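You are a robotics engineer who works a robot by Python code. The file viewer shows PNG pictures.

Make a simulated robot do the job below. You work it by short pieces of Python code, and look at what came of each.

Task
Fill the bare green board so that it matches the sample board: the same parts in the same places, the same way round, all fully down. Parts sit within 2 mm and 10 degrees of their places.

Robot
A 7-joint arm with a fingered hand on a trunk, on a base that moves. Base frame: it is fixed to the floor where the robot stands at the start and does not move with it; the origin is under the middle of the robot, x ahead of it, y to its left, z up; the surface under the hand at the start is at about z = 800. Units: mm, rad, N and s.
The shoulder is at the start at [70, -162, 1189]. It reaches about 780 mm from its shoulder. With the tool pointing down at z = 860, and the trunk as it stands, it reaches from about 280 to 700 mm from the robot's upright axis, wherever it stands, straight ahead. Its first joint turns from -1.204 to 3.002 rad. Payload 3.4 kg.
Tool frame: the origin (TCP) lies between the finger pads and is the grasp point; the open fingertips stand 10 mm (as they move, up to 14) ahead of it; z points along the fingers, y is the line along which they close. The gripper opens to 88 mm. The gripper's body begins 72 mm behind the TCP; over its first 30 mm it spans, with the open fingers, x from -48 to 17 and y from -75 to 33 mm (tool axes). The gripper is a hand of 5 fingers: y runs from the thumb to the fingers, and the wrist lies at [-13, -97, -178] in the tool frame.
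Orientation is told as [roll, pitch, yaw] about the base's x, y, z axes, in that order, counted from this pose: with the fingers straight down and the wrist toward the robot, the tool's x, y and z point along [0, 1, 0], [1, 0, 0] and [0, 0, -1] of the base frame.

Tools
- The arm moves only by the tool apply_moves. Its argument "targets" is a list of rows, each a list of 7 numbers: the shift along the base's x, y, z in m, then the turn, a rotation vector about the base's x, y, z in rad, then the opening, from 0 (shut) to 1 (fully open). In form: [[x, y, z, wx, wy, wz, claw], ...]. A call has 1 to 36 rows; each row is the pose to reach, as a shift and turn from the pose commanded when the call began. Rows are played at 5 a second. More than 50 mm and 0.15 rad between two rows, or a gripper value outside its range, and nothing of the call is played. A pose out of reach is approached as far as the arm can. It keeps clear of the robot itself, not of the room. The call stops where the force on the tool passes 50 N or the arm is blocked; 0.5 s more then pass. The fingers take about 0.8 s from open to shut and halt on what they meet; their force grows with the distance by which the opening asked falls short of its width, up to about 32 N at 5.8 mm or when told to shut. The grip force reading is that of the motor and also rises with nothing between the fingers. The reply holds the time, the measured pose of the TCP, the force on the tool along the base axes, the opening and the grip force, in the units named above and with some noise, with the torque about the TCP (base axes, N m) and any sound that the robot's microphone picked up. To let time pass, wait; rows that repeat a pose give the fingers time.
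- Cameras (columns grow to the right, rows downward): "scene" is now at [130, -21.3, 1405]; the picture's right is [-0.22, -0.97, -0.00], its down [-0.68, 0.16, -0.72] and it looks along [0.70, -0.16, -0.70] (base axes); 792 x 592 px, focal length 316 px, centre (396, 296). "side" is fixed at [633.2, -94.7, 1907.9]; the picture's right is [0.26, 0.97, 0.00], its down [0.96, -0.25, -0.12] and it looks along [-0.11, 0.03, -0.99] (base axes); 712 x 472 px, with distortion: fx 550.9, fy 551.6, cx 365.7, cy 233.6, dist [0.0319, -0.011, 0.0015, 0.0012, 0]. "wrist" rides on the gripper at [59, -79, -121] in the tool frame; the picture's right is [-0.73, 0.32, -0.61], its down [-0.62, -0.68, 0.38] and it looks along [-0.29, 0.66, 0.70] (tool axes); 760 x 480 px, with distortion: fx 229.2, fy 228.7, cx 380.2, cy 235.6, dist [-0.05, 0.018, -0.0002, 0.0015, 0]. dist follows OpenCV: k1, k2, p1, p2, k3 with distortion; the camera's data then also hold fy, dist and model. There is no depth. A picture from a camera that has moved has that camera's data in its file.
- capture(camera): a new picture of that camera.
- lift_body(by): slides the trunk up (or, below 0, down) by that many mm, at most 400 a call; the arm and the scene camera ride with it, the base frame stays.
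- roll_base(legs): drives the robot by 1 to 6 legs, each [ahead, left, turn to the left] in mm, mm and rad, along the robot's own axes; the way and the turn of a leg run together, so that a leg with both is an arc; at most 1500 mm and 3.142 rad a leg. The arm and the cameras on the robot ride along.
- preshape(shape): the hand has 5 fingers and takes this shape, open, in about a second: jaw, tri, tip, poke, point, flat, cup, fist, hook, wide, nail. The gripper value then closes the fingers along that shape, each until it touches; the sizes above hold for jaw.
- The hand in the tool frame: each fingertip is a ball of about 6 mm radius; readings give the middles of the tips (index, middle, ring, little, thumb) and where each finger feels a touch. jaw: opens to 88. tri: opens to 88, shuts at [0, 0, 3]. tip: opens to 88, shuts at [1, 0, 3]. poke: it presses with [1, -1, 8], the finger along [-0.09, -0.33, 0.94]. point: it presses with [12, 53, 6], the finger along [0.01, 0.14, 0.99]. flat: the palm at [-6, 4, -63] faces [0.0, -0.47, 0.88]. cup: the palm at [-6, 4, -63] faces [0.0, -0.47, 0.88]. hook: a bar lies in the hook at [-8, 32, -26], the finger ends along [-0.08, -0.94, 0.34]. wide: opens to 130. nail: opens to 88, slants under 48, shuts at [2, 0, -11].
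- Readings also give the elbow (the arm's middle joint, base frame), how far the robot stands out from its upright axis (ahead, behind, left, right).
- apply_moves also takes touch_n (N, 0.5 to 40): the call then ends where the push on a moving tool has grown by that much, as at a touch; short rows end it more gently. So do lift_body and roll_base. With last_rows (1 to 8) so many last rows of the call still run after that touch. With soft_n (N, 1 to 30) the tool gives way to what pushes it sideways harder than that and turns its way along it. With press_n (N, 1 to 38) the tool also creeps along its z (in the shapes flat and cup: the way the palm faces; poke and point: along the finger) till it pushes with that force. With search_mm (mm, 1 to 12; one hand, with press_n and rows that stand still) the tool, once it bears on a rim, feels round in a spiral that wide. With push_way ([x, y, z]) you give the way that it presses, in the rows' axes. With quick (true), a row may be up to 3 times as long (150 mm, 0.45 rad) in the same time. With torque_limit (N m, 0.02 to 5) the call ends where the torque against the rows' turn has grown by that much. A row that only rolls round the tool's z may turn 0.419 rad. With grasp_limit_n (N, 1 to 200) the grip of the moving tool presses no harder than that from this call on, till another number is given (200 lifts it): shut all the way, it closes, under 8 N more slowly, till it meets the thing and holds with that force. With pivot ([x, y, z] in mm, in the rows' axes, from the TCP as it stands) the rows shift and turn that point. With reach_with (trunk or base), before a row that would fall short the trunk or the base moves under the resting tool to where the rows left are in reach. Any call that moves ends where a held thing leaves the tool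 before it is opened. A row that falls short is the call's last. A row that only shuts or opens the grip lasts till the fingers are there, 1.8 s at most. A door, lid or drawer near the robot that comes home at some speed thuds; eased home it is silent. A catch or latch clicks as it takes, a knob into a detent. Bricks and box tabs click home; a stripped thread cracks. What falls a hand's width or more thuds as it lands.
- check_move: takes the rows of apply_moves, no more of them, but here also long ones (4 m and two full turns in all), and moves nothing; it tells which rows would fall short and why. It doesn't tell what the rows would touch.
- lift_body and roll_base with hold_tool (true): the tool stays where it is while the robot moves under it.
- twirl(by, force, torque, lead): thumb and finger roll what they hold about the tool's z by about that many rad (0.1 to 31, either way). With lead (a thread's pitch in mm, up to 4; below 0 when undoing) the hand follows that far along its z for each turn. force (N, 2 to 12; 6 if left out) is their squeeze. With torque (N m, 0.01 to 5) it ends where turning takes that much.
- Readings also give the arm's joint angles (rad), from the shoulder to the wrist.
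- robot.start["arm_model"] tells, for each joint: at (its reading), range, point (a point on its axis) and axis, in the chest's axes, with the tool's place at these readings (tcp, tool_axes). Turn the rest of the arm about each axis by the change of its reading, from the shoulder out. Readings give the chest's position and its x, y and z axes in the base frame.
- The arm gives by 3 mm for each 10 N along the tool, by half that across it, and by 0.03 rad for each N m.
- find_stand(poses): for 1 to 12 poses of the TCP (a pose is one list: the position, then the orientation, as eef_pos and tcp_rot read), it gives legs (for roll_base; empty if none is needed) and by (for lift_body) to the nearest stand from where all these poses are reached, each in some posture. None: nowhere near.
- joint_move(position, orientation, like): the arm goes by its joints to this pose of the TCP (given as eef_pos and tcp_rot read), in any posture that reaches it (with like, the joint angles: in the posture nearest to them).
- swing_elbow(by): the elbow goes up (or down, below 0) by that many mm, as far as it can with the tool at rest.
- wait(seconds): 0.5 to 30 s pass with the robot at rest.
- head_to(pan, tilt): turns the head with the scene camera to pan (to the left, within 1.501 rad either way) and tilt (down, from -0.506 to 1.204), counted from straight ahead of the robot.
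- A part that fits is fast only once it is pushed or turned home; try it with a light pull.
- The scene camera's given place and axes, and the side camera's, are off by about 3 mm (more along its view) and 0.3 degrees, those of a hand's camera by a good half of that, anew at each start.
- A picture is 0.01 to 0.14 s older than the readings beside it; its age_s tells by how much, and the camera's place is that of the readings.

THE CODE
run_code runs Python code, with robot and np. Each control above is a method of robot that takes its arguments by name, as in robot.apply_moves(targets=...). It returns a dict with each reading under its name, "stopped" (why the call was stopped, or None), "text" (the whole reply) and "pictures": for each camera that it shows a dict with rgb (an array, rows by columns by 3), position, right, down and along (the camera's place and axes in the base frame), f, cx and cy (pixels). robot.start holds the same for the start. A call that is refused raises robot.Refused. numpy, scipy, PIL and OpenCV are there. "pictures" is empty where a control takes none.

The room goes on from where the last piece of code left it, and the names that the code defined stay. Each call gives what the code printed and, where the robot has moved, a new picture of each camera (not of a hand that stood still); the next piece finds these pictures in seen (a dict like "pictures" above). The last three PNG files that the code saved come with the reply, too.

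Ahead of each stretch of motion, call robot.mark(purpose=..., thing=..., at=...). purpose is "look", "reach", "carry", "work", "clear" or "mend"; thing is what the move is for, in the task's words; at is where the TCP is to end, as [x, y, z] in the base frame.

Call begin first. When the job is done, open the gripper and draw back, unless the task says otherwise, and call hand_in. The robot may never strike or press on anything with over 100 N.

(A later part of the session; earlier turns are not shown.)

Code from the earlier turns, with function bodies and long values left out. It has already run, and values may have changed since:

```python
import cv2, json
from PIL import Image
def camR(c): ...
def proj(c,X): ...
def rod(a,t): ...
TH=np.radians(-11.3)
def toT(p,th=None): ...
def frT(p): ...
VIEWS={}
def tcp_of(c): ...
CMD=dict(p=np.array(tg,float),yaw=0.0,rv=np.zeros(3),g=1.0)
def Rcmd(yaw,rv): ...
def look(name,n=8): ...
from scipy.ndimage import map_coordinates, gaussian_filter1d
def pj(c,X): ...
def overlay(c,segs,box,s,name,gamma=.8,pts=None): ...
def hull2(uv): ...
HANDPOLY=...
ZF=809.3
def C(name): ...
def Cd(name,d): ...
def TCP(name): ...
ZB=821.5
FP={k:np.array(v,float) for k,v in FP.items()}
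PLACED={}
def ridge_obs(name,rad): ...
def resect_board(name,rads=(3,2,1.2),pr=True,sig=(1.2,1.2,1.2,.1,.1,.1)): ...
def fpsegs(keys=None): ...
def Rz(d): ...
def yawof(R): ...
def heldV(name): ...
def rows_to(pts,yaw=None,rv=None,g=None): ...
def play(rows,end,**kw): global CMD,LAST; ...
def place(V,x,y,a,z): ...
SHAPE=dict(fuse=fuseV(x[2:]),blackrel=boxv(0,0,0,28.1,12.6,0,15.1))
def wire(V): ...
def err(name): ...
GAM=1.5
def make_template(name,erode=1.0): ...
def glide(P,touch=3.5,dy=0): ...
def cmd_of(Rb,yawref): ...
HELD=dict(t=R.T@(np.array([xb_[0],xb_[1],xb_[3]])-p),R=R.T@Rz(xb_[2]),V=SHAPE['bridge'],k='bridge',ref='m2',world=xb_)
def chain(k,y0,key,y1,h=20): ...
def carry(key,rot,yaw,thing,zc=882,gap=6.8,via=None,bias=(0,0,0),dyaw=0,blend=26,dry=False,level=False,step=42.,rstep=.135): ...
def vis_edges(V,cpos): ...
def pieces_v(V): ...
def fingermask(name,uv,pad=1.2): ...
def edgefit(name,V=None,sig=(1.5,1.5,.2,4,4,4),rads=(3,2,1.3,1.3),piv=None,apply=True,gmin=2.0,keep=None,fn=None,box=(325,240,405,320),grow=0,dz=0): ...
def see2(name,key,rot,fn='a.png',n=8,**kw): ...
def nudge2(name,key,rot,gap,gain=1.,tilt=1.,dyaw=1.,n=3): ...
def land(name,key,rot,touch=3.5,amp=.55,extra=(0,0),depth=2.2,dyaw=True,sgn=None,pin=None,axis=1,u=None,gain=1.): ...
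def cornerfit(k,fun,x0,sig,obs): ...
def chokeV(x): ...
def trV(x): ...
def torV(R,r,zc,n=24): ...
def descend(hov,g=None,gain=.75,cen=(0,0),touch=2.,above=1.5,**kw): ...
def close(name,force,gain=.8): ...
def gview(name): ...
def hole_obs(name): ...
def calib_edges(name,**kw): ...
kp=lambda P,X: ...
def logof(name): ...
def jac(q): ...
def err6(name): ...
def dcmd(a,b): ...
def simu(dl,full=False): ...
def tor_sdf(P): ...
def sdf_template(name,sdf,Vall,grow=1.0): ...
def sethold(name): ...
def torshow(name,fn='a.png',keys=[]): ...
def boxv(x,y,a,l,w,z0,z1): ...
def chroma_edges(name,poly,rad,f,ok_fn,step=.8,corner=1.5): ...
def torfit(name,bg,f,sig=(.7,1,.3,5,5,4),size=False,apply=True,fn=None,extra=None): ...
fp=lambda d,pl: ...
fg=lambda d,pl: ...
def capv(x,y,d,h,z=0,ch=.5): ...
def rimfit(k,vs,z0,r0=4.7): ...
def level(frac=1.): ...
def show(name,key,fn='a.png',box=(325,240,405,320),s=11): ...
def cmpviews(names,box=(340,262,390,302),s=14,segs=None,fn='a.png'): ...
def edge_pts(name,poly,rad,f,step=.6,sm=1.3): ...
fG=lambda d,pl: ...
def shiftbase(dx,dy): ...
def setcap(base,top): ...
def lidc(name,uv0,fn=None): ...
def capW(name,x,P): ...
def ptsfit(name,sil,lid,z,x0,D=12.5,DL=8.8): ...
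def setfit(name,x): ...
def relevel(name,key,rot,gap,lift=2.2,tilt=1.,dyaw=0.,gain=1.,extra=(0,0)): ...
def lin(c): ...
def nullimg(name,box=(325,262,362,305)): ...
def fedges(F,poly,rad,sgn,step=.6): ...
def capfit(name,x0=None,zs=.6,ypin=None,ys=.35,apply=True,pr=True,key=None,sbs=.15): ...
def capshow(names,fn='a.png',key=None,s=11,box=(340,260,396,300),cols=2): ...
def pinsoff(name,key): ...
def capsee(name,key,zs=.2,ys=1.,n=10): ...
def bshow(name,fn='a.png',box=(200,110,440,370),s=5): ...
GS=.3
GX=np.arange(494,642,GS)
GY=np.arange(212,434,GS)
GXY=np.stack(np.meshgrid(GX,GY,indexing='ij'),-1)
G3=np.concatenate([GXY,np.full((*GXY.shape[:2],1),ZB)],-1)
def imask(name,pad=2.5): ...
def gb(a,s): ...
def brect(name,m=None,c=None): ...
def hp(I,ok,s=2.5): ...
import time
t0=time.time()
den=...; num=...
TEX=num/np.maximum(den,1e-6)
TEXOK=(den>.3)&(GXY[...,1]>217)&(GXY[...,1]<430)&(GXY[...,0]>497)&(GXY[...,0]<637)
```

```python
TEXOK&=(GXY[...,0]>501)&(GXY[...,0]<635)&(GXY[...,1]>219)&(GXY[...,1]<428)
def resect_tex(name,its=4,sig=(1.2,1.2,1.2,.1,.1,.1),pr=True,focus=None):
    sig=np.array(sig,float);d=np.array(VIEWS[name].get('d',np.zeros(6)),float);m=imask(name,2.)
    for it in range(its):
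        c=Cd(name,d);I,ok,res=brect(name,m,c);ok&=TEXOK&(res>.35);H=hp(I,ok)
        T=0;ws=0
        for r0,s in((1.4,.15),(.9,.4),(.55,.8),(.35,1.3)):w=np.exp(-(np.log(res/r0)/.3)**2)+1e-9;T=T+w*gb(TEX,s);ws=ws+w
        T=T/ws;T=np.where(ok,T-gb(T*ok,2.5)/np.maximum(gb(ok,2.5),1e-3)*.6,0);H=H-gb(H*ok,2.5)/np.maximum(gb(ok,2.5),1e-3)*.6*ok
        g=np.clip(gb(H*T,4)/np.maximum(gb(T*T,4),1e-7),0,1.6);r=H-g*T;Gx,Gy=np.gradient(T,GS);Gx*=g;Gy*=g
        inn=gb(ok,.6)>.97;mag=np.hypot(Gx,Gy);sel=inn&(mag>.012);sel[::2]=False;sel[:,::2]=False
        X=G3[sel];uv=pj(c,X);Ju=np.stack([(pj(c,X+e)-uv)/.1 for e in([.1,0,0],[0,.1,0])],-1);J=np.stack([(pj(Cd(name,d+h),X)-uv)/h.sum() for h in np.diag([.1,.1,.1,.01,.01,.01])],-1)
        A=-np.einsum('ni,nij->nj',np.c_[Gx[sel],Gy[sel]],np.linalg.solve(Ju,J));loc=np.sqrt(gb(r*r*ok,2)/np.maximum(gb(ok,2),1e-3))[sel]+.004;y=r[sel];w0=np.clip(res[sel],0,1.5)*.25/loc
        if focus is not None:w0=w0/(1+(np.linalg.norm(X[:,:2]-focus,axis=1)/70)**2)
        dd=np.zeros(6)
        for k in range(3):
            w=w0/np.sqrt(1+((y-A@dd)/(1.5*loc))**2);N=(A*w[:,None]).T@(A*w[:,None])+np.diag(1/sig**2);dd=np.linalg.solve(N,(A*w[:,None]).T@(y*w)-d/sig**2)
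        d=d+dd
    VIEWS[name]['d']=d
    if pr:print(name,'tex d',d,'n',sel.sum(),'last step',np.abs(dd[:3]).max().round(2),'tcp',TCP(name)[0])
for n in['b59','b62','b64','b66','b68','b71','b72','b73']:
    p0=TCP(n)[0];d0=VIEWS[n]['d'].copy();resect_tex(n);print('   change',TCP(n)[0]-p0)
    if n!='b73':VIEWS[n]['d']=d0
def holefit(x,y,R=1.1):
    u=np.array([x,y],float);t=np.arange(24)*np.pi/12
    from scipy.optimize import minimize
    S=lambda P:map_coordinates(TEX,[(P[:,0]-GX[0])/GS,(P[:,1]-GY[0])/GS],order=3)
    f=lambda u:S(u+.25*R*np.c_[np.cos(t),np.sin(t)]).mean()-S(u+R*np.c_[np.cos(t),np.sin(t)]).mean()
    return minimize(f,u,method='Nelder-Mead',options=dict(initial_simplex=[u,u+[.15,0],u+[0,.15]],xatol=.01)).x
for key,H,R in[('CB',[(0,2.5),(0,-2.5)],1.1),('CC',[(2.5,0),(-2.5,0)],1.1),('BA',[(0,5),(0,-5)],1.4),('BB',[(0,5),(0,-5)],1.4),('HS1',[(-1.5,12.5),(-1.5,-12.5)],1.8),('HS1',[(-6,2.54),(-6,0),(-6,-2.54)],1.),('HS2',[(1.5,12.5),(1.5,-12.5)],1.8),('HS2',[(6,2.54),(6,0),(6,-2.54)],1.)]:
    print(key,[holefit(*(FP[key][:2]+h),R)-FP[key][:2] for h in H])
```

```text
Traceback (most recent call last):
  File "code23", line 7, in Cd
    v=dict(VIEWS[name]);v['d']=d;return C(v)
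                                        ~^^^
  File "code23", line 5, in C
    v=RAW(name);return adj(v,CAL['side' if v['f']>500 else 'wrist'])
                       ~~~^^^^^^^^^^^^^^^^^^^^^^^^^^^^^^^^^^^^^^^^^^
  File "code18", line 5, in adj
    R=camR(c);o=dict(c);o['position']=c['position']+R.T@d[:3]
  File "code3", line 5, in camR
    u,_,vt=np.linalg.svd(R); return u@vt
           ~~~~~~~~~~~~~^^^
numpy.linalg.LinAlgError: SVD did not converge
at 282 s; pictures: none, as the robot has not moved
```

```python
print(np.isnan(TEX).sum(),np.isinf(TEX).sum());TEXOK&=np.isfinite(TEX);TEX=np.nan_to_num(TEX,nan=0,posinf=0,neginf=0).astype(np.float32)
_br=brect
def brect(name,m=None,c=None):
    I,ok,res=_br(name,m,c);ok=ok&np.isfinite(res)&np.isfinite(I);return np.nan_to_num(I,nan=.1),ok,np.clip(np.nan_to_num(res,nan=.01,posinf=.01),.01,5)
for n in['b59','b62','b64','b66','b68','b71','b72','b73']:
    p0=TCP(n)[0];d0=VIEWS[n]['d'].copy();resect_tex(n);print('   change',TCP(n)[0]-p0)
    if n!='b73':VIEWS[n]['d']=d0
def holefit(x,y,R=1.1):
    u=np.array([x,y],float);t=np.arange(24)*np.pi/12
    from scipy.optimize import minimize
    S=lambda P:map_coordinates(TEX,[(P[:,0]-GX[0])/GS,(P[:,1]-GY[0])/GS],order=1)
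    f=lambda u:S(u+.35*R*np.c_[np.cos(t),np.sin(t)]).mean()-S(u+R*np.c_[np.cos(t),np.sin(t)]).mean()
    return minimize(f,u,method='Nelder-Mead',options=dict(initial_simplex=[u,u+[.15,0],u+[0,.15]],xatol=.01)).x
for key,H,R in[('CB',[(0,2.5),(0,-2.5)],1.1),('CC',[(2.5,0),(-2.5,0)],1.1),('BA',[(0,5),(0,-5)],1.4),('BB',[(0,5),(0,-5)],1.4),('HS1',[(-1.5,12.5),(-1.5,-12.5)],1.8),('HS1',[(-6,2.54),(-6,0),(-6,-2.54)],1.),('HS2',[(1.5,12.5),(1.5,-12.5)],1.8),('HS2',[(6,2.54),(6,0),(6,-2.54)],1.)]:
    print(key,[holefit(*(FP[key][:2]+h),R)-FP[key][:2] for h in H])
```

```text
650 0
b59 tex d [ 1.17 -0.82 -0.21 -0.01 -0.02 -0.02] n 12622 last step 0.01 tcp [569.44 281.55 841.71]
   change [ 0.03 -0.   -0.02]
b62 tex d [ 0.27 -0.49  1.1  -0.03 -0.07  0.04] n 14374 last step 0.0 tcp [565.67 323.79 854.38]
   change [-0.06  0.01 -0.05]
b64 tex d [-0.89 -0.76  0.65  0.07 -0.08  0.04] n 14812 last step 0.02 tcp [623.11 248.5  849.91]
   change [-0.1   0.07  0.03]
b66 tex d [ 0.05  0.69  0.1   0.09 -0.04 -0.02] n 14697 last step 0.02 tcp [623.13 250.68 849.14]
   change [-0.06  0.1   0.02]
b68 tex d [-0.64  0.89 -0.81  0.1  -0.01 -0.03] n 14449 last step 0.02 tcp [623.37 249.86 845.61]
   change [-0.13 -0.03  0.26]
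b71 tex d [ 1.57  0.88  0.9   0.   -0.06  0.04] n 14539 last step 0.01 tcp [620.17 252.36 842.71]
   change [-0.    0.1  -0.06]
b72 tex d [-0.48  0.57 -0.88 -0.05  0.07 -0.05] n 14447 last step 0.01 tcp [620.42 251.54 841.52]
   change [ 0.04  0.12 -0.08]
b73 tex d [-0.52  0.37  0.9   0.03 -0.03 -0.  ] n 8312 last step 0.02 tcp [591.65 249.59 851.73]
   change [ 0.1   0.49 -0.78]
CB [array([-0.06,  2.38]), array([-0.04, -2.73])]
CC [array([2.33, 0.  ]), array([-2.68, -0.03])]
BA [array([0. , 5.1]), array([ 0.01, -4.98])]
BB [array([-0.05,  5.15]), array([ 0., -5.])]
HS1 [array([-1.55, 12.5 ]), array([ -1.53, -12.47])]
HS1 [array([-6.01,  2.5 ]), array([-6.01, -0.03]), array([-6.01, -2.47])]
HS2 [array([ 1.43, 12.54]), array([  1.46, -12.49])]
HS2 [array([6.01, 2.48]), array([5.99, 0.  ]), array([ 6.  , -2.44])]
at 282 s; pictures: none, as the robot has not moved
```

```python
FP0={k:v.copy() for k,v in FP.items()};FP['CB'][:2]+=[-.05,-.14];FP['CC'][:2]+=[-.16,0]
_rb=resect_board
def resect_board(name,**kw):
    _rb(name,pr=False);resect_tex(name,its=5)
x=capfit('b73',zs=.15,ys=1.5,key='CB');make_template('b73')
def over(name,key,gap,gain=.9,tilt=.0):
    if tilt:return relevel(name,key,0,gap,lift=0,tilt=tilt,gain=gain)
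    o,g=pinsoff(name,key);a=toT(CMD['p']);d=np.r_[-o*gain,gap-g];print('shift',d)
    return play(*rows_to([a+d*[.6,.6,.15],a+d*[1,1,.55],a+d]))
relevel('b73','CB',90,5.1,lift=0,tilt=.7,gain=.9)
def capsee2(name,key,n=10):
    "board fit, then the lid's drift in the hand against the template"
    c=look(name,n);c['placed']=dict(PLACED);c['held']=heldV(name);resect_board(name)
    if LAST['stopped']:CMD['p'][2]=.7*TCP(name)[0][2]+.3*LAST['eef_pos'][2];c['cmd']=dict(CMD)
    print('rigid: pins',*pinsoff(name,key),'arm err',err(name));capfit(name,zs=.3,ys=1.5,key=key,apply=False)
capsee2('b74','CB');capshow(['b73','b74'],key='CB',s=12)
```

```text
b73 [-0.39 -0.06 -0.29  1.39 19.66  0.24] n 57 14 med 0.17 ypin 0.85 -0.85 pins [-1.4  -2.73] gap 7.83 lean [0.43 2.47]
shift [ 1.15  1.82 -2.75] turn [ 1.73 -0.3   0.  ]
t 283.2 stop None eef [593.14 251.91 848.9 ] F [-0.57 -0.73 -0.6 ] M [0.01, 0.01, 0.03] open 7.0 gf 7.4 tips [1.1, 10.1, 4.6] [2.8, -10.0, 2.0] q [-0.225, 0.543, -0.108, 1.824, -2.068, 1.093, 2.135] cz 1329.0
   > touch: [[0.0, 6.8, 3.1], -, -, -, [2.0, -5.6, 2.2]]
   > joints allow a turn about the tool's z of: [0.873, -4.014]
b74 tcp [593.97 251.61 848.44] [ 0.51 -2.71 90.08] cmd [595.78 250.92 847.96] 90.11723972768516
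b74 tex d [-0.26 -0.59  0.18  0.1  -0.03 -0.04] n 8572 last step 0.01 tcp [593.67 251.86 848.38]
rigid: pins [0.69 0.28] 4.508805852204546 arm err [-2.11  0.95  0.42 -0.14]
b74 [ 0.99  0.04  0.85  1.97 19.62  0.25] n 58 13 med 0.14 ypin 1.24 0.4 pins [-0.73  0.31] gap 4.56 lean [0.79 1.76]
at 283 s; pictures: scene, wrist, side, a.png
```

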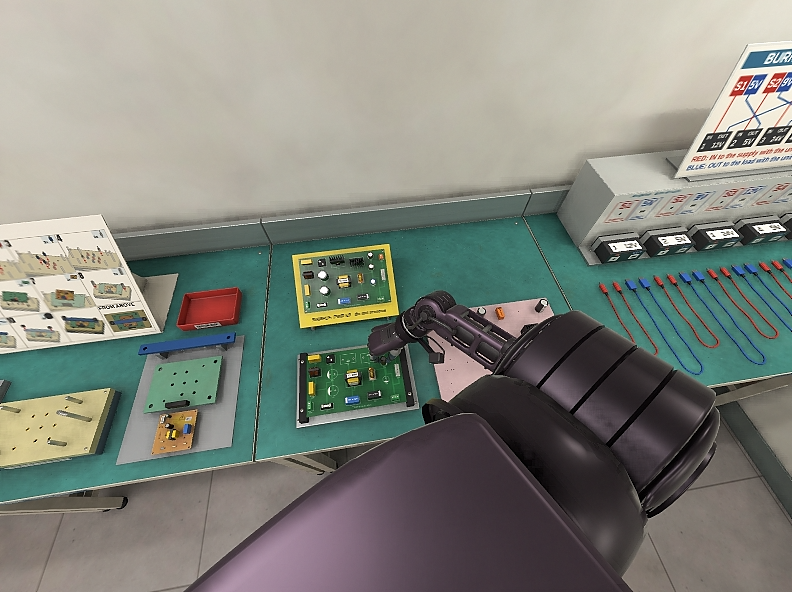

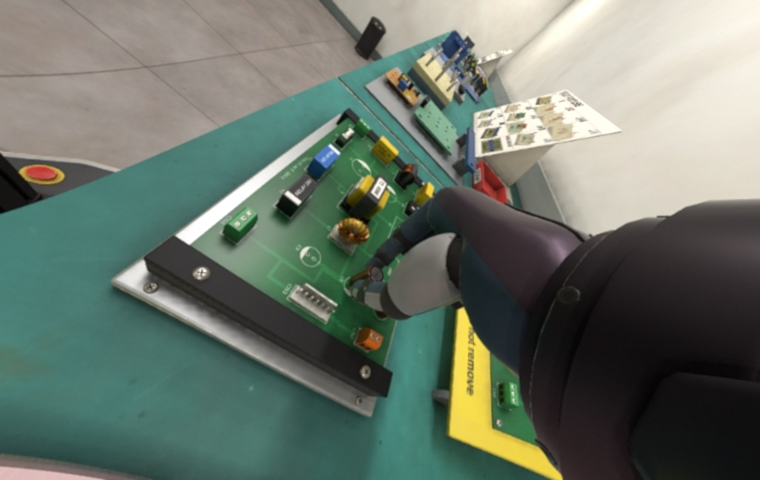

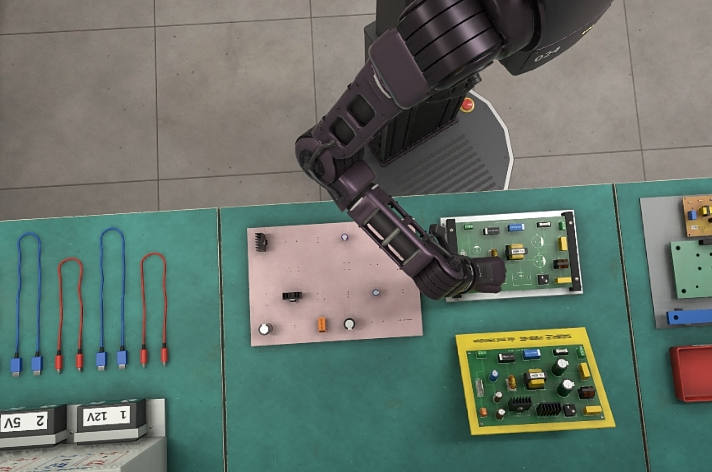

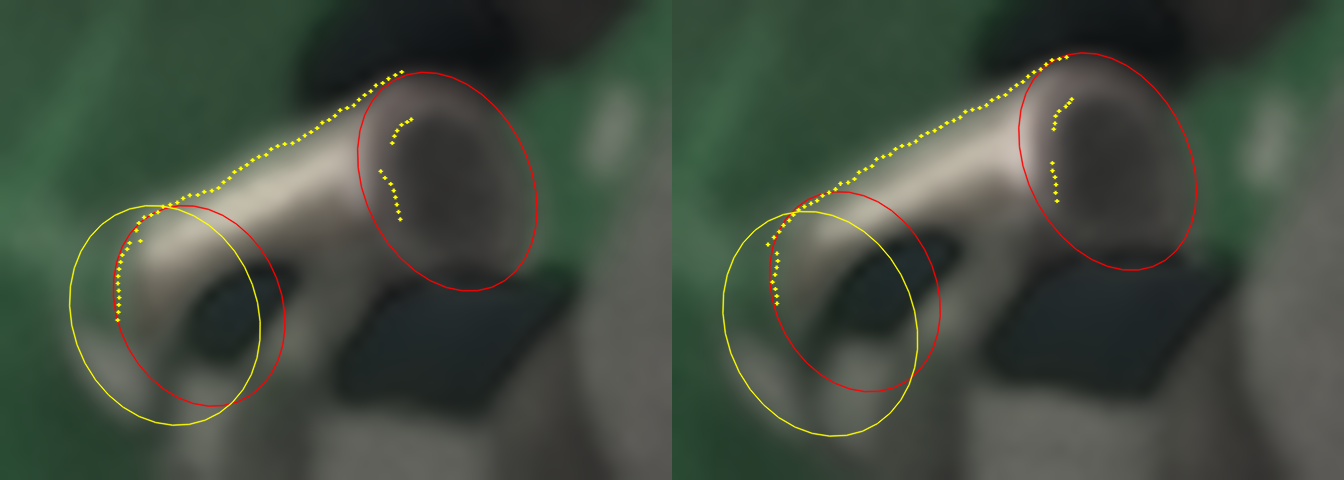

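```python
x=capfit('b74',zs=.2,ys=1.5,key='CB')
def lidview(name,V,ang=0,h=8.5,s=22,top=.4):
    t=V[36:].mean(0);c=C(name);g=np.arange(-h,h,1/s)[::-1];u,v=np.meshgrid(g,g,indexing='ij');ax=V[36:].mean(0)-V[:36].mean(0);ax/=np.linalg.norm(ax)
    e1=np.array([np.cos(np.radians(ang)),np.sin(np.radians(ang)),0]);e1-=ax*(e1@ax);e2=np.cross(ax,e1);P=t+ax*top+u[...,None]*e1+v[...,None]*e2
    uv=pj(c,P.reshape(-1,3)).reshape(*u.shape,2).astype(np.float32);im=cv2.remap(c['rgb'].astype(np.float32),uv[...,0],uv[...,1],cv2.INTER_LANCZOS4)
    k=np.hypot(u,v)<h*.72;lo,hi=np.percentile(im[k],[1,99.5]);im=np.ascontiguousarray((np.clip((im-lo)/(hi-lo),0,1)*255).astype(np.uint8));n=im.shape[0]//2
    cv2.drawMarker(im,(n,n),(255,0,0),cv2.MARKER_CROSS,2*n-10,1);cv2.putText(im,name,(4,16),0,.55,(255,255,0),1);return im
x=HELD['world']
Image.fromarray(np.hstack([lidview('g15',place(SHAPE['browna'],*x,ZF),-90),lidview('b73',VIEWS['b73']['held']),lidview('b74',VIEWS['b74']['held'])])).resize((1496,498)).save('a.png')
cmpviews(['h15','b73','b74'],fn='b.png')
```

```text
b74 [ 0.99  0.04  0.84  1.98 19.64  0.25] n 58 13 med 0.14 ypin 1.25 0.4 pins [-0.73  0.3 ] gap 4.54 lean [0.81 1.8 ]
at 283 s; pictures: a.png, b.png
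```

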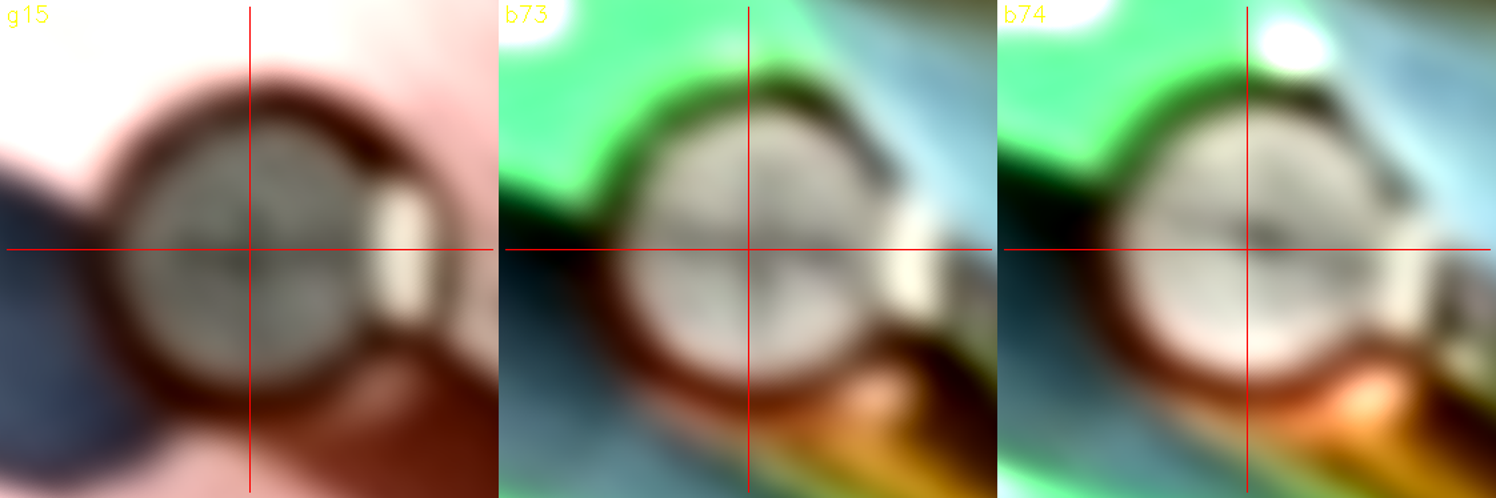

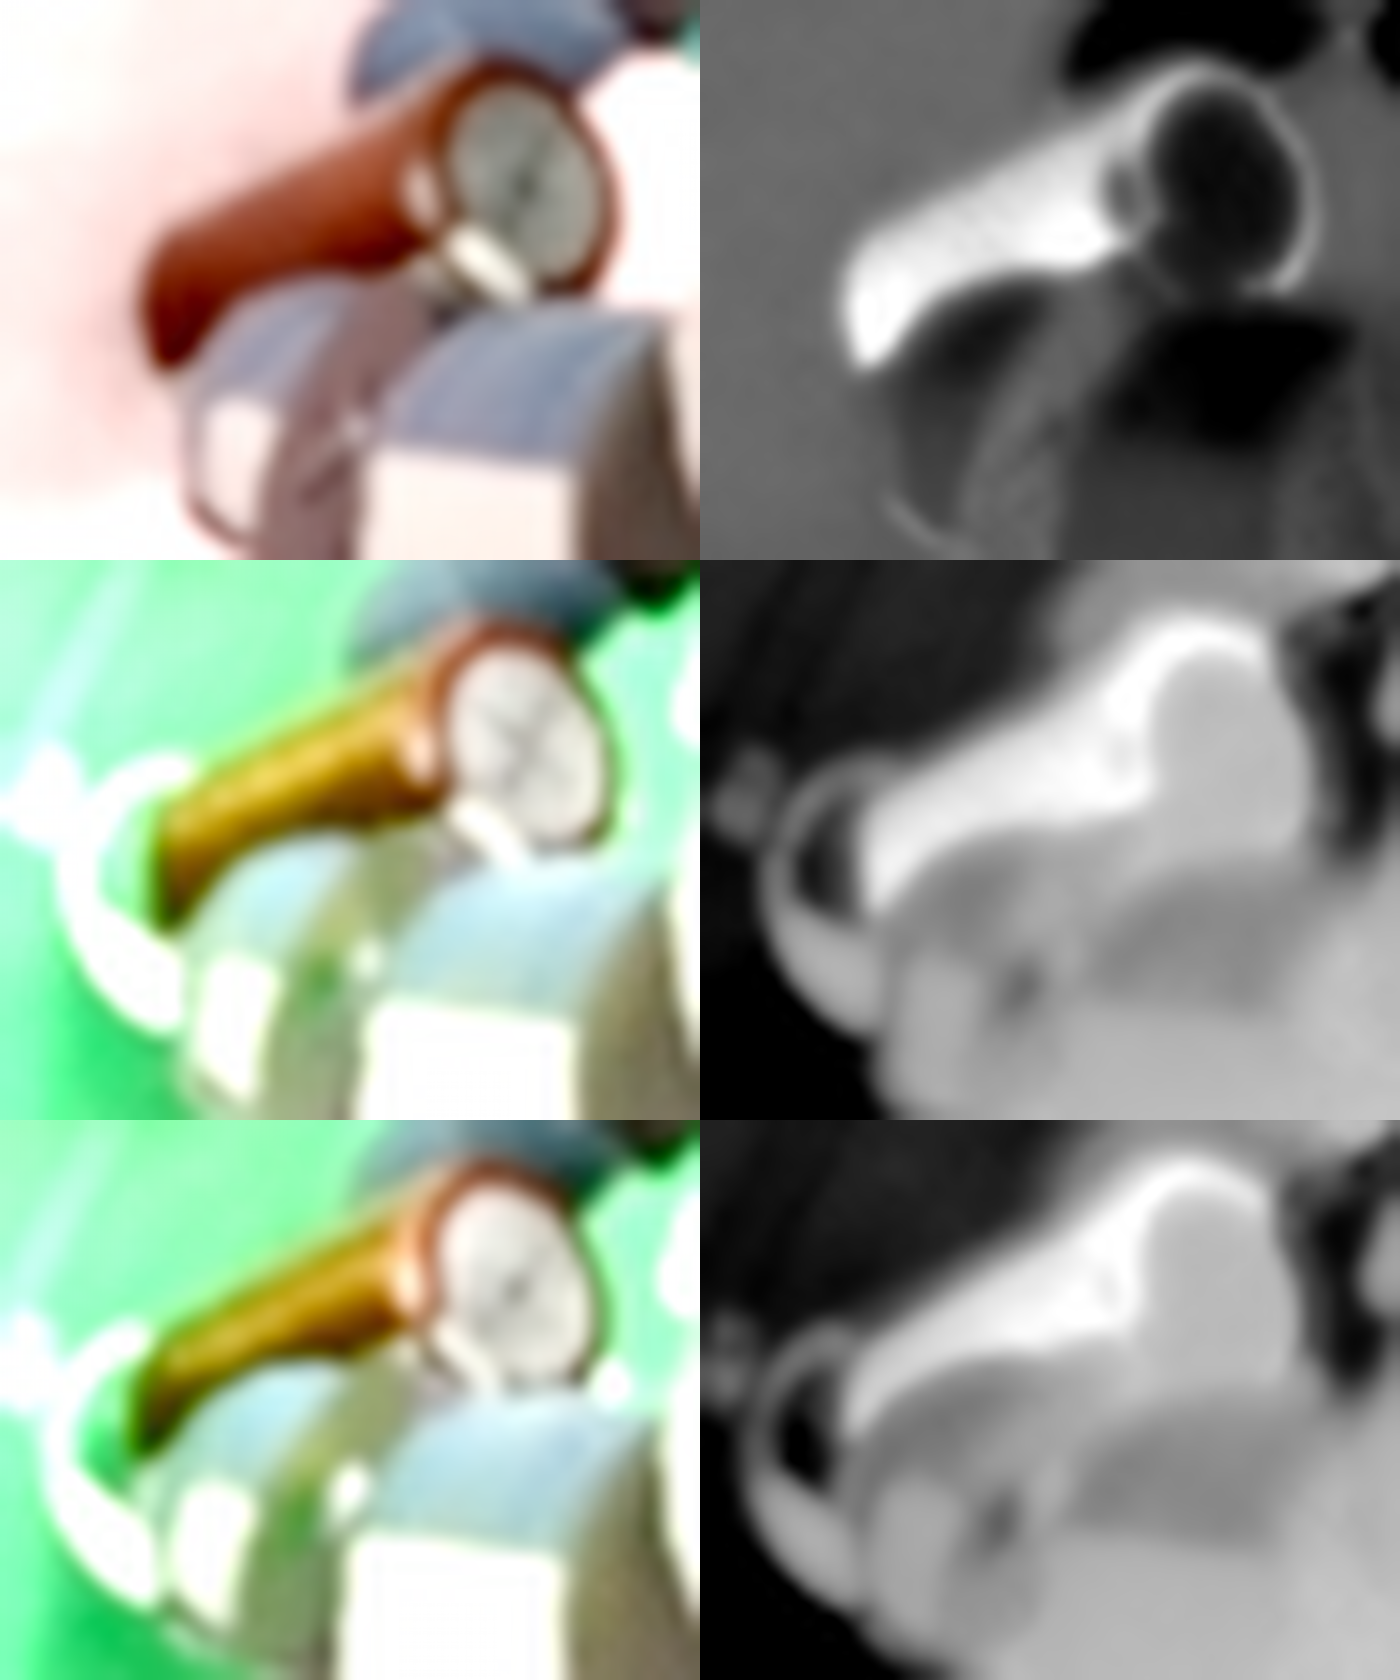

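```python
a=toT(CMD['p']);Rb=Rz(5.)@rod(np.array([0,0,1.]),-TH)@Rcmd(CMD['yaw'],CMD['rv']);yw,rv=cmd_of(Rb,CMD['yaw'])
rows,end=rows_to([a+[0,-.2,.4]]*2,yaw=yw,rv=rv);play(rows,end,grasp_limit_n=6)
capsee2('b75','CB');x=capfit('b75',zs=.2,ys=1.5,key='CB');capshow(['b74','b75'],key='CB',s=12)
Image.fromarray(np.hstack([lidview(n,VIEWS[n]['held']) for n in['b73','b74','b75']])).resize((1496,498)).save('b.png')
```

```text
t 284.1 stop None eef [592.37 251.14 848.8 ] F [ 0.9  -1.45  0.6 ] M [0.03, -0.01, 0.0] open 6.2 gf 6.0 tips [1.1, 10.1, 4.6] [0.0, -9.5, 3.7] q [-0.192, 0.567, -0.134, 1.794, -2.011, 1.126, 2.053] cz 1329.0
   > touch: [[1.8, 7.3, 4.6], -, -, -, [1.1, -6.3, 3.2]]
   > joints allow a turn about the tool's z of: [1.047, -4.014]
b75 tcp [593.4  250.74 848.49] [ 0.48 -2.93 95.09] cmd [595.78 250.72 848.36] 95.1172397276851
b75 tex d [ 0.18 -0.22  0.4   0.02  0.05  0.06] n 7333 last step 0.01 tcp [593.44 251.13 848.35]
rigid: pins [-1.03 -0.45] 4.509956071051079 arm err [-2.34  0.42 -0.01  0.02]
b75 [ 0.41 -0.11  0.39  1.41 19.62  0.24] n 56 16 med 0.14 ypin 0.84 0.65 pins [-0.43 -0.49] gap 4.52 lean [0.46 0.67]
b75 [ 0.41 -0.11  0.39  1.42 19.64  0.24] n 56 16 med 0.14 ypin 0.85 0.65 pins [-0.43 -0.49] gap 4.51 lean [0.46 0.68]
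at 284 s; pictures: scene, wrist, side, a.png, b.png
```

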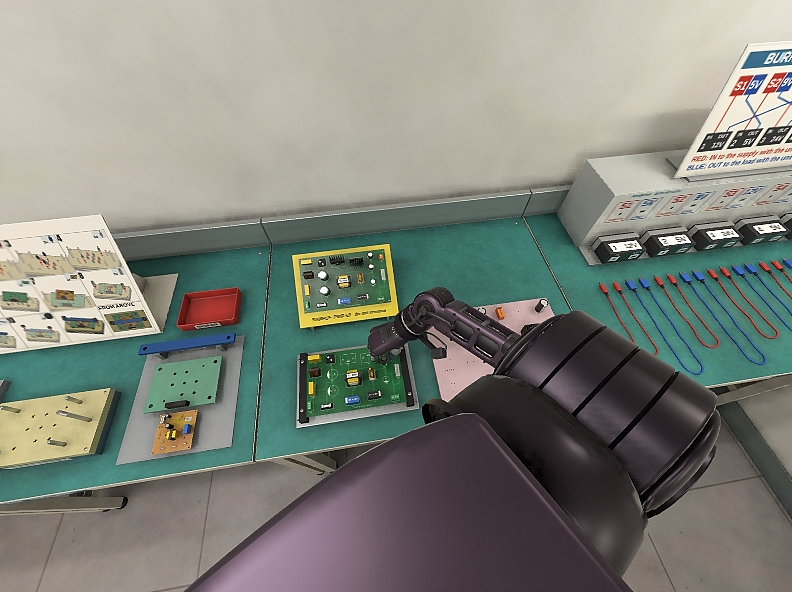

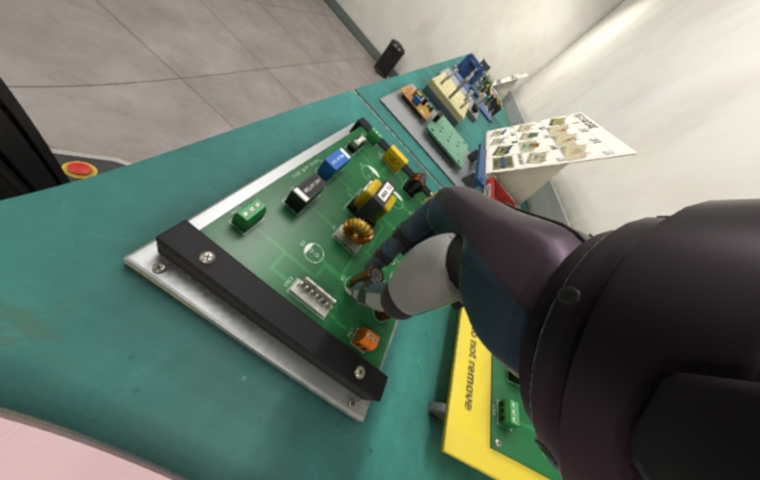

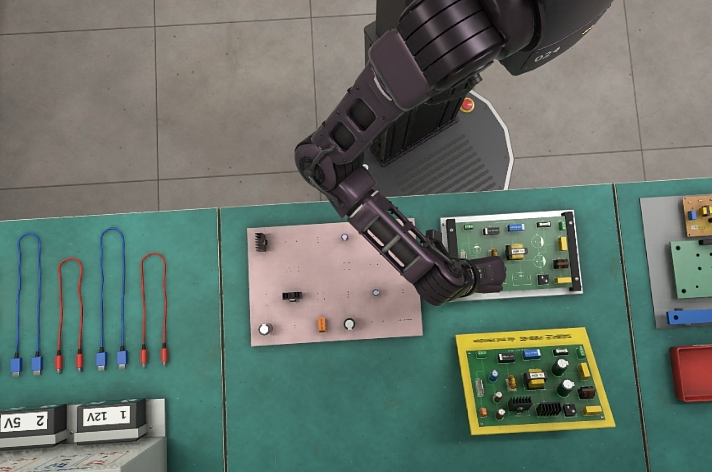

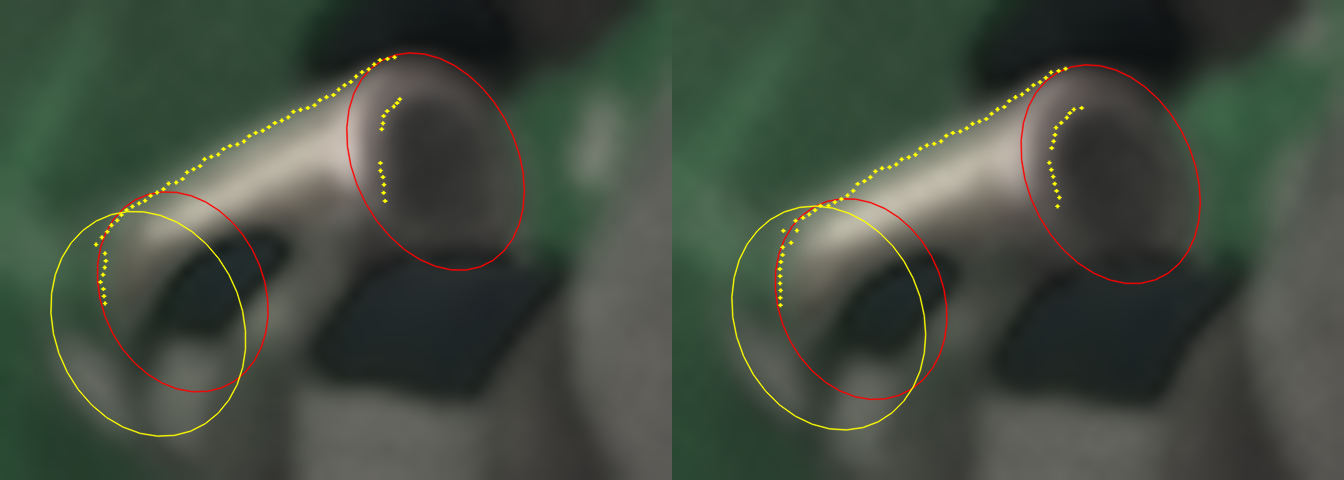

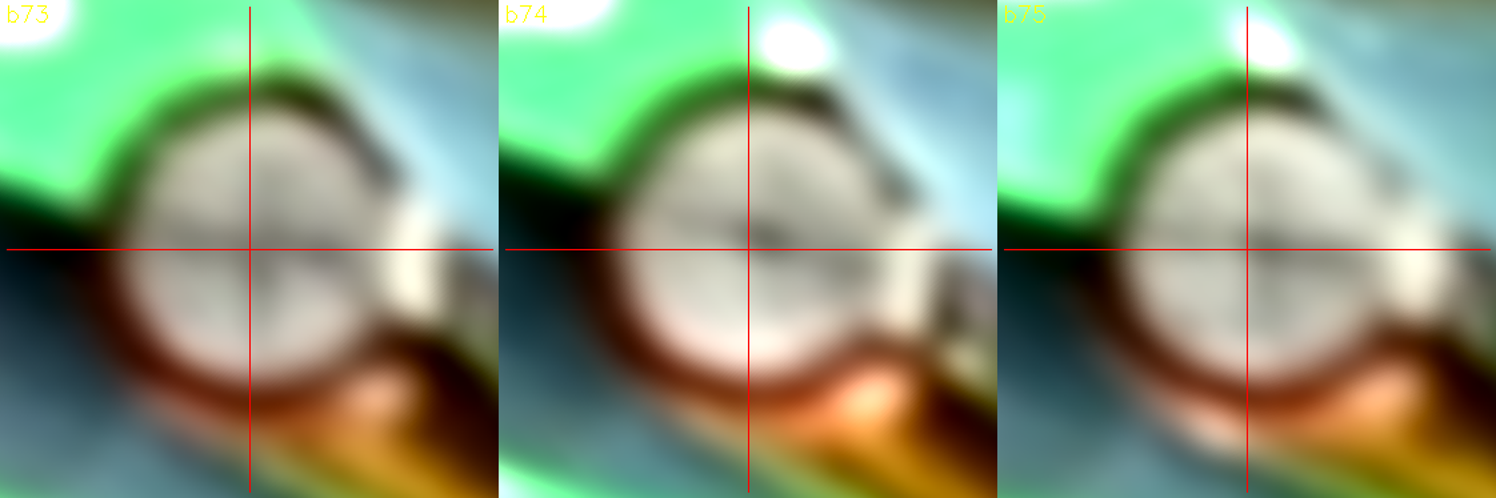

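```python
def soft(sh,u,gap,touch=1.4,amp=.5,end=1.7,dy=0):
    "slow descent with a sweep along u across the estimated holes"
    sh=np.array(sh,float);u=np.array(u,float)/np.linalg.norm(u);P=[]
    if gap<4.5 and np.linalg.norm(sh)>.5:P.append([*(sh*.5-u*amp*.3),4.9-gap])
    for z in np.arange(gap-.6,4.9,-.8):P.append([*(sh-u*amp*.7),z-gap])
    for f,z in((-.7,4.5),(-.4,4.15),(0,3.8),(.5,3.5),(1,3.25),(1,2.9),(.6,2.35),(.2,end)):P.append([*(sh+u*f*amp),z-gap])
    return glide(P,touch,dy)
r=soft((.25,.3),(0,1),4.51)
capsee2('b76','CB');capshow(['b75','b76'],key='CB',s=12)
```

```text
t 286.4 stop stopped in row 8: the force on the tool changed by as much as was asked; the commanded pose now lies on the row's line, as far along as the tool got eef [591.9  251.46 847.8 ] F [0.08 0.12 1.5 ] M [0.02, 0.01, -0.01] open 7.8 gf 3.2 tips [-0.1, 10.7, 3.6] [0.0, -11.6, 3.5] q [-0.19, 0.565, -0.136, 1.789, -2.011, 1.124, 2.049] cz 1329.0
   > touch: [[0.2, 7.2, 2.8], -, -, -, [0.0, -5.5, 3.4]]
   > joints allow a turn about the tool's z of: [1.047, -4.014]
   > stopped in row 8: the force on the tool changed by as much as was asked; the commanded pose now lies on the row's line, as far along as the tool got
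b76 tcp [593.16 251.6  846.81] [ 0.46 -2.79 95.15] cmd [596.03 251.12 847.35] 95.1172397276851
b76 tex d [ 0.49  0.08 -0.29  0.04 -0.01 -0.03] n 7368 last step 0.01 tcp [593.55 251.45 847.24]
rigid: pins [-0.32 -0.2 ] 3.398639764425411 arm err [-2.48  0.34 -0.17 -0.02]
b76 [-0.2   0.63 -0.29  2.04 19.57  0.22] n 56 16 med 0.15 ypin 1.51 -0.1 pins [0.21 0.61] gap 3.49 lean [0.64 0.5 ]
at 286 s; pictures: scene, wrist, side, a.png
```

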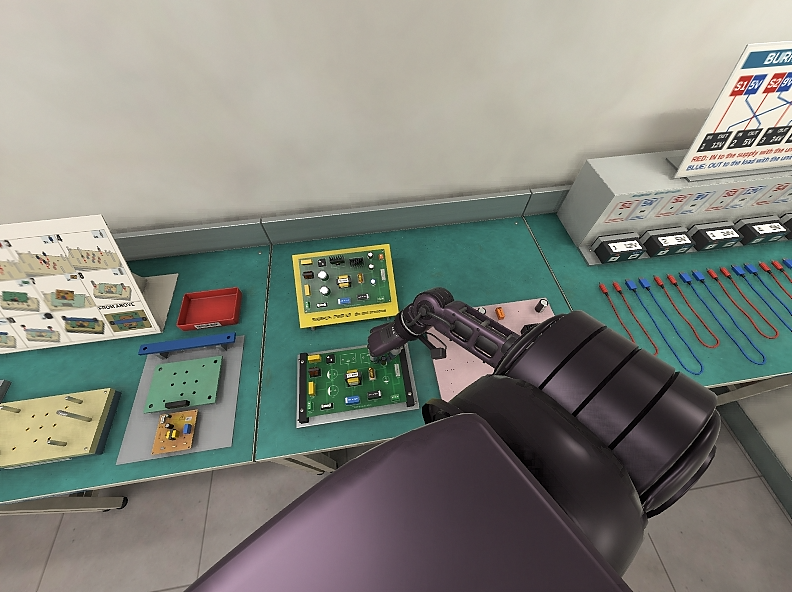

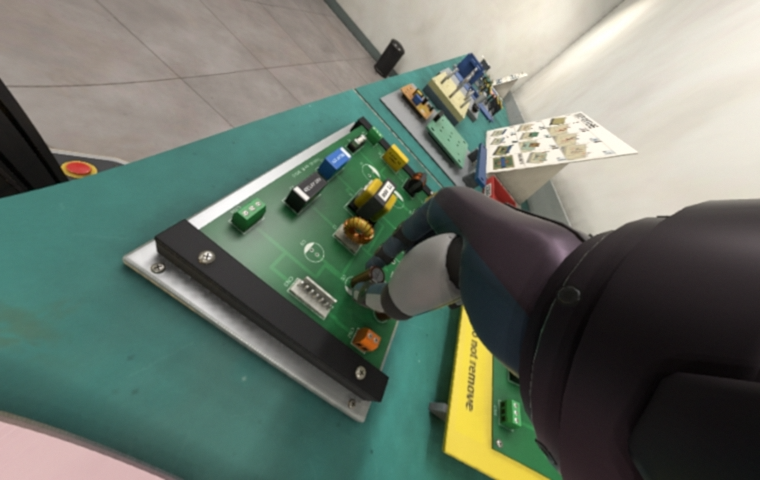

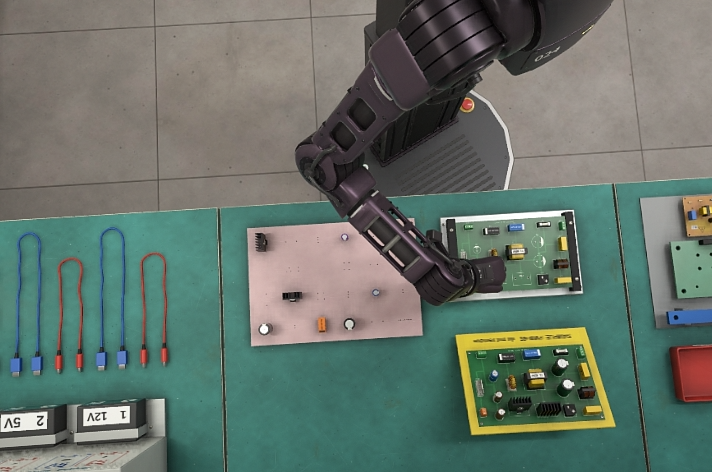

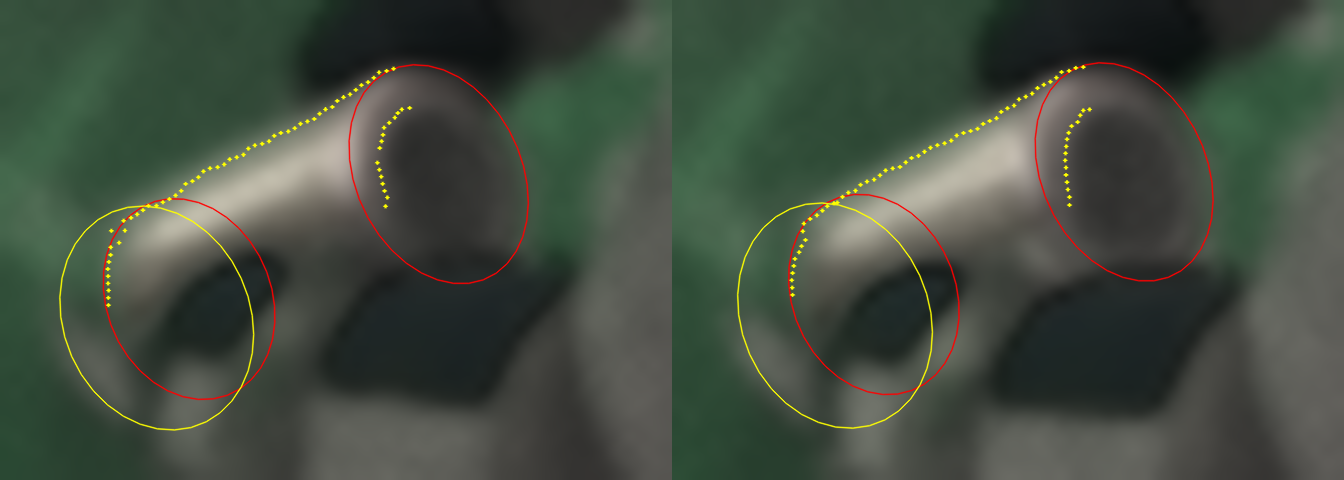

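```python
x=capfit('b76',x0=np.r_[-.2,.5,-.3,1.8,TCP('b76')[0][2]-ZB-3.95],zs=.05,ys=1.5,key='CB')
Image.fromarray(np.hstack([lidview(n,VIEWS[n]['held']) for n in['b73','b75','b76']])).resize((1496,498)).save('b.png')
cmpviews(['b75','b76'],fn='a.png',segs=[wire(VIEWS[n]['held'])+[(q,(255,255,0)) for q in fpsegs(['CB'])] for n in['b75','b76']])
```

```text
b76 [-0.02  0.38 -0.07  1.66 19.06  0.22] n 55 17 med 0.15 ypin 1.15 -0.1 pins [0.07 0.33] gap 3.99 lean [0.57 0.2 ]
at 286 s; pictures: b.png, a.png
```

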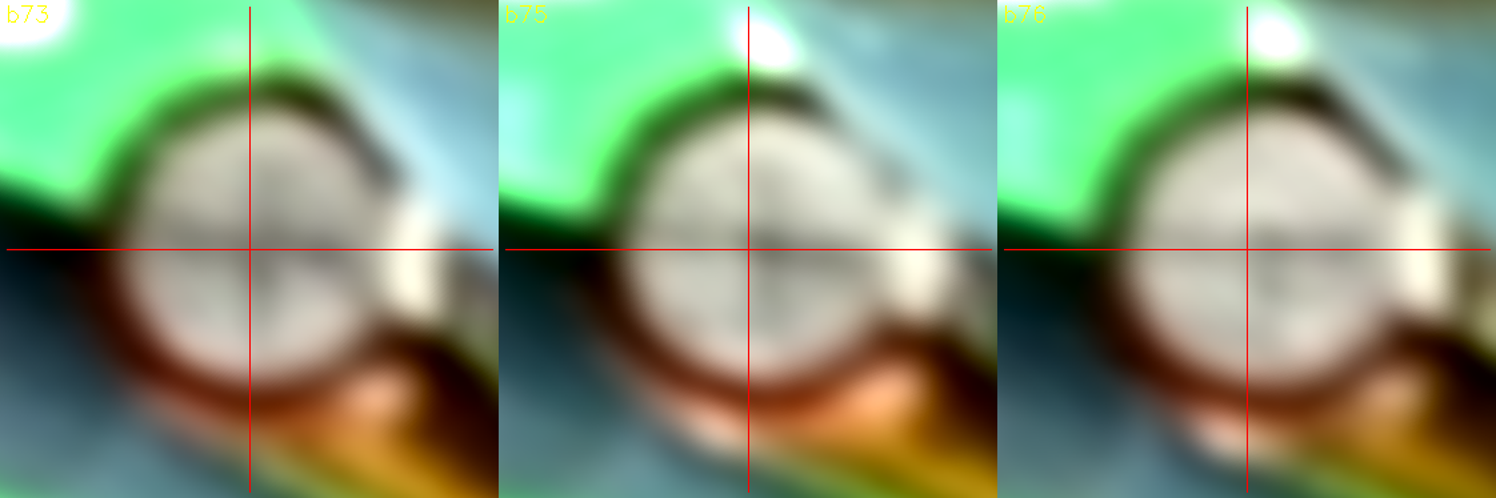

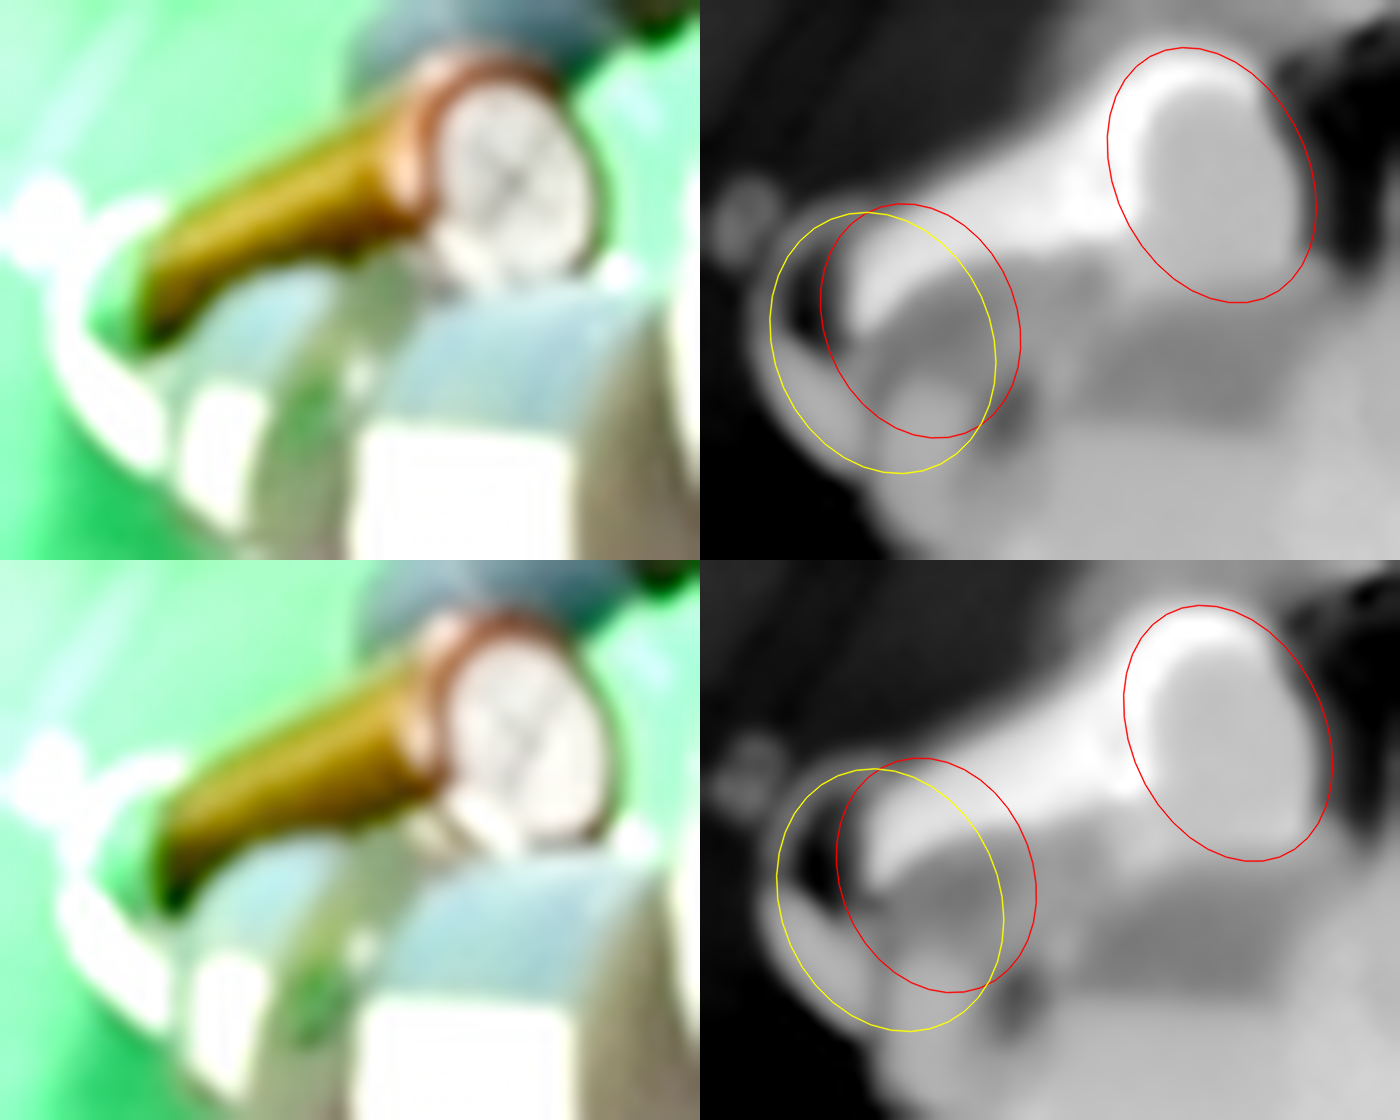

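```python
P=[[0,0,1.],[-.3,-.25,1.1],[-.4,-.3,.6],[-.5,-.4,.25],[-.65,-.55,-.05],[-.85,-.7,-.3],[-1.05,-.9,-.55],[-1.05,-.9,-.9],[-.9,-.75,-1.4],[-.75,-.6,-2.]]
r=glide(P,1.4)
capsee2('b77','CB');cmpviews(['b76','b77'],fn='a.png',segs=[wire(VIEWS[n]['held'])+[(q,(255,255,0)) for q in fpsegs(['CB'])] for n in['b76','b77']])
```

```text
t 288.7 stop None eef [591.71 251.42 845.5 ] F [-0.45  1.24  0.1 ] M [0.0, -0.01, 0.02] open 7.1 gf 5.4 tips [1.1, 9.9, 4.7] [0.2, -10.9, 2.6] q [-0.192, 0.564, -0.138, 1.784, -2.012, 1.119, 2.044] cz 1329.0
   > touch: [[1.4, 6.8, 3.6], -, -, -, [0.1, -6.1, 2.9]]
   > joints allow a turn about the tool's z of: [1.047, -4.014]
b77 tcp [593.03 252.72 846.03] [ 0.53 -2.85 95.14] cmd [595.28 250.52 845.41] 95.1172397276851
b77 tex d [-1.13  0.9  -0.57  0.03  0.03  0.01] n 7138 last step 0.01 tcp [592.71 251.27 845.26]
rigid: pins [-0.79  0.16] 2.0146367111468635 arm err [-2.57  0.75 -0.15  0.02]
b77 [ 0.16 -1.05  0.6   1.34 19.05  0.26] n 57 21 med 0.12 ypin 0.39 -0.15 pins [-0.76 -1.43] gap 1.96 lean [-0.71  2.6 ]
at 289 s; pictures: scene, wrist, side, a.png
```

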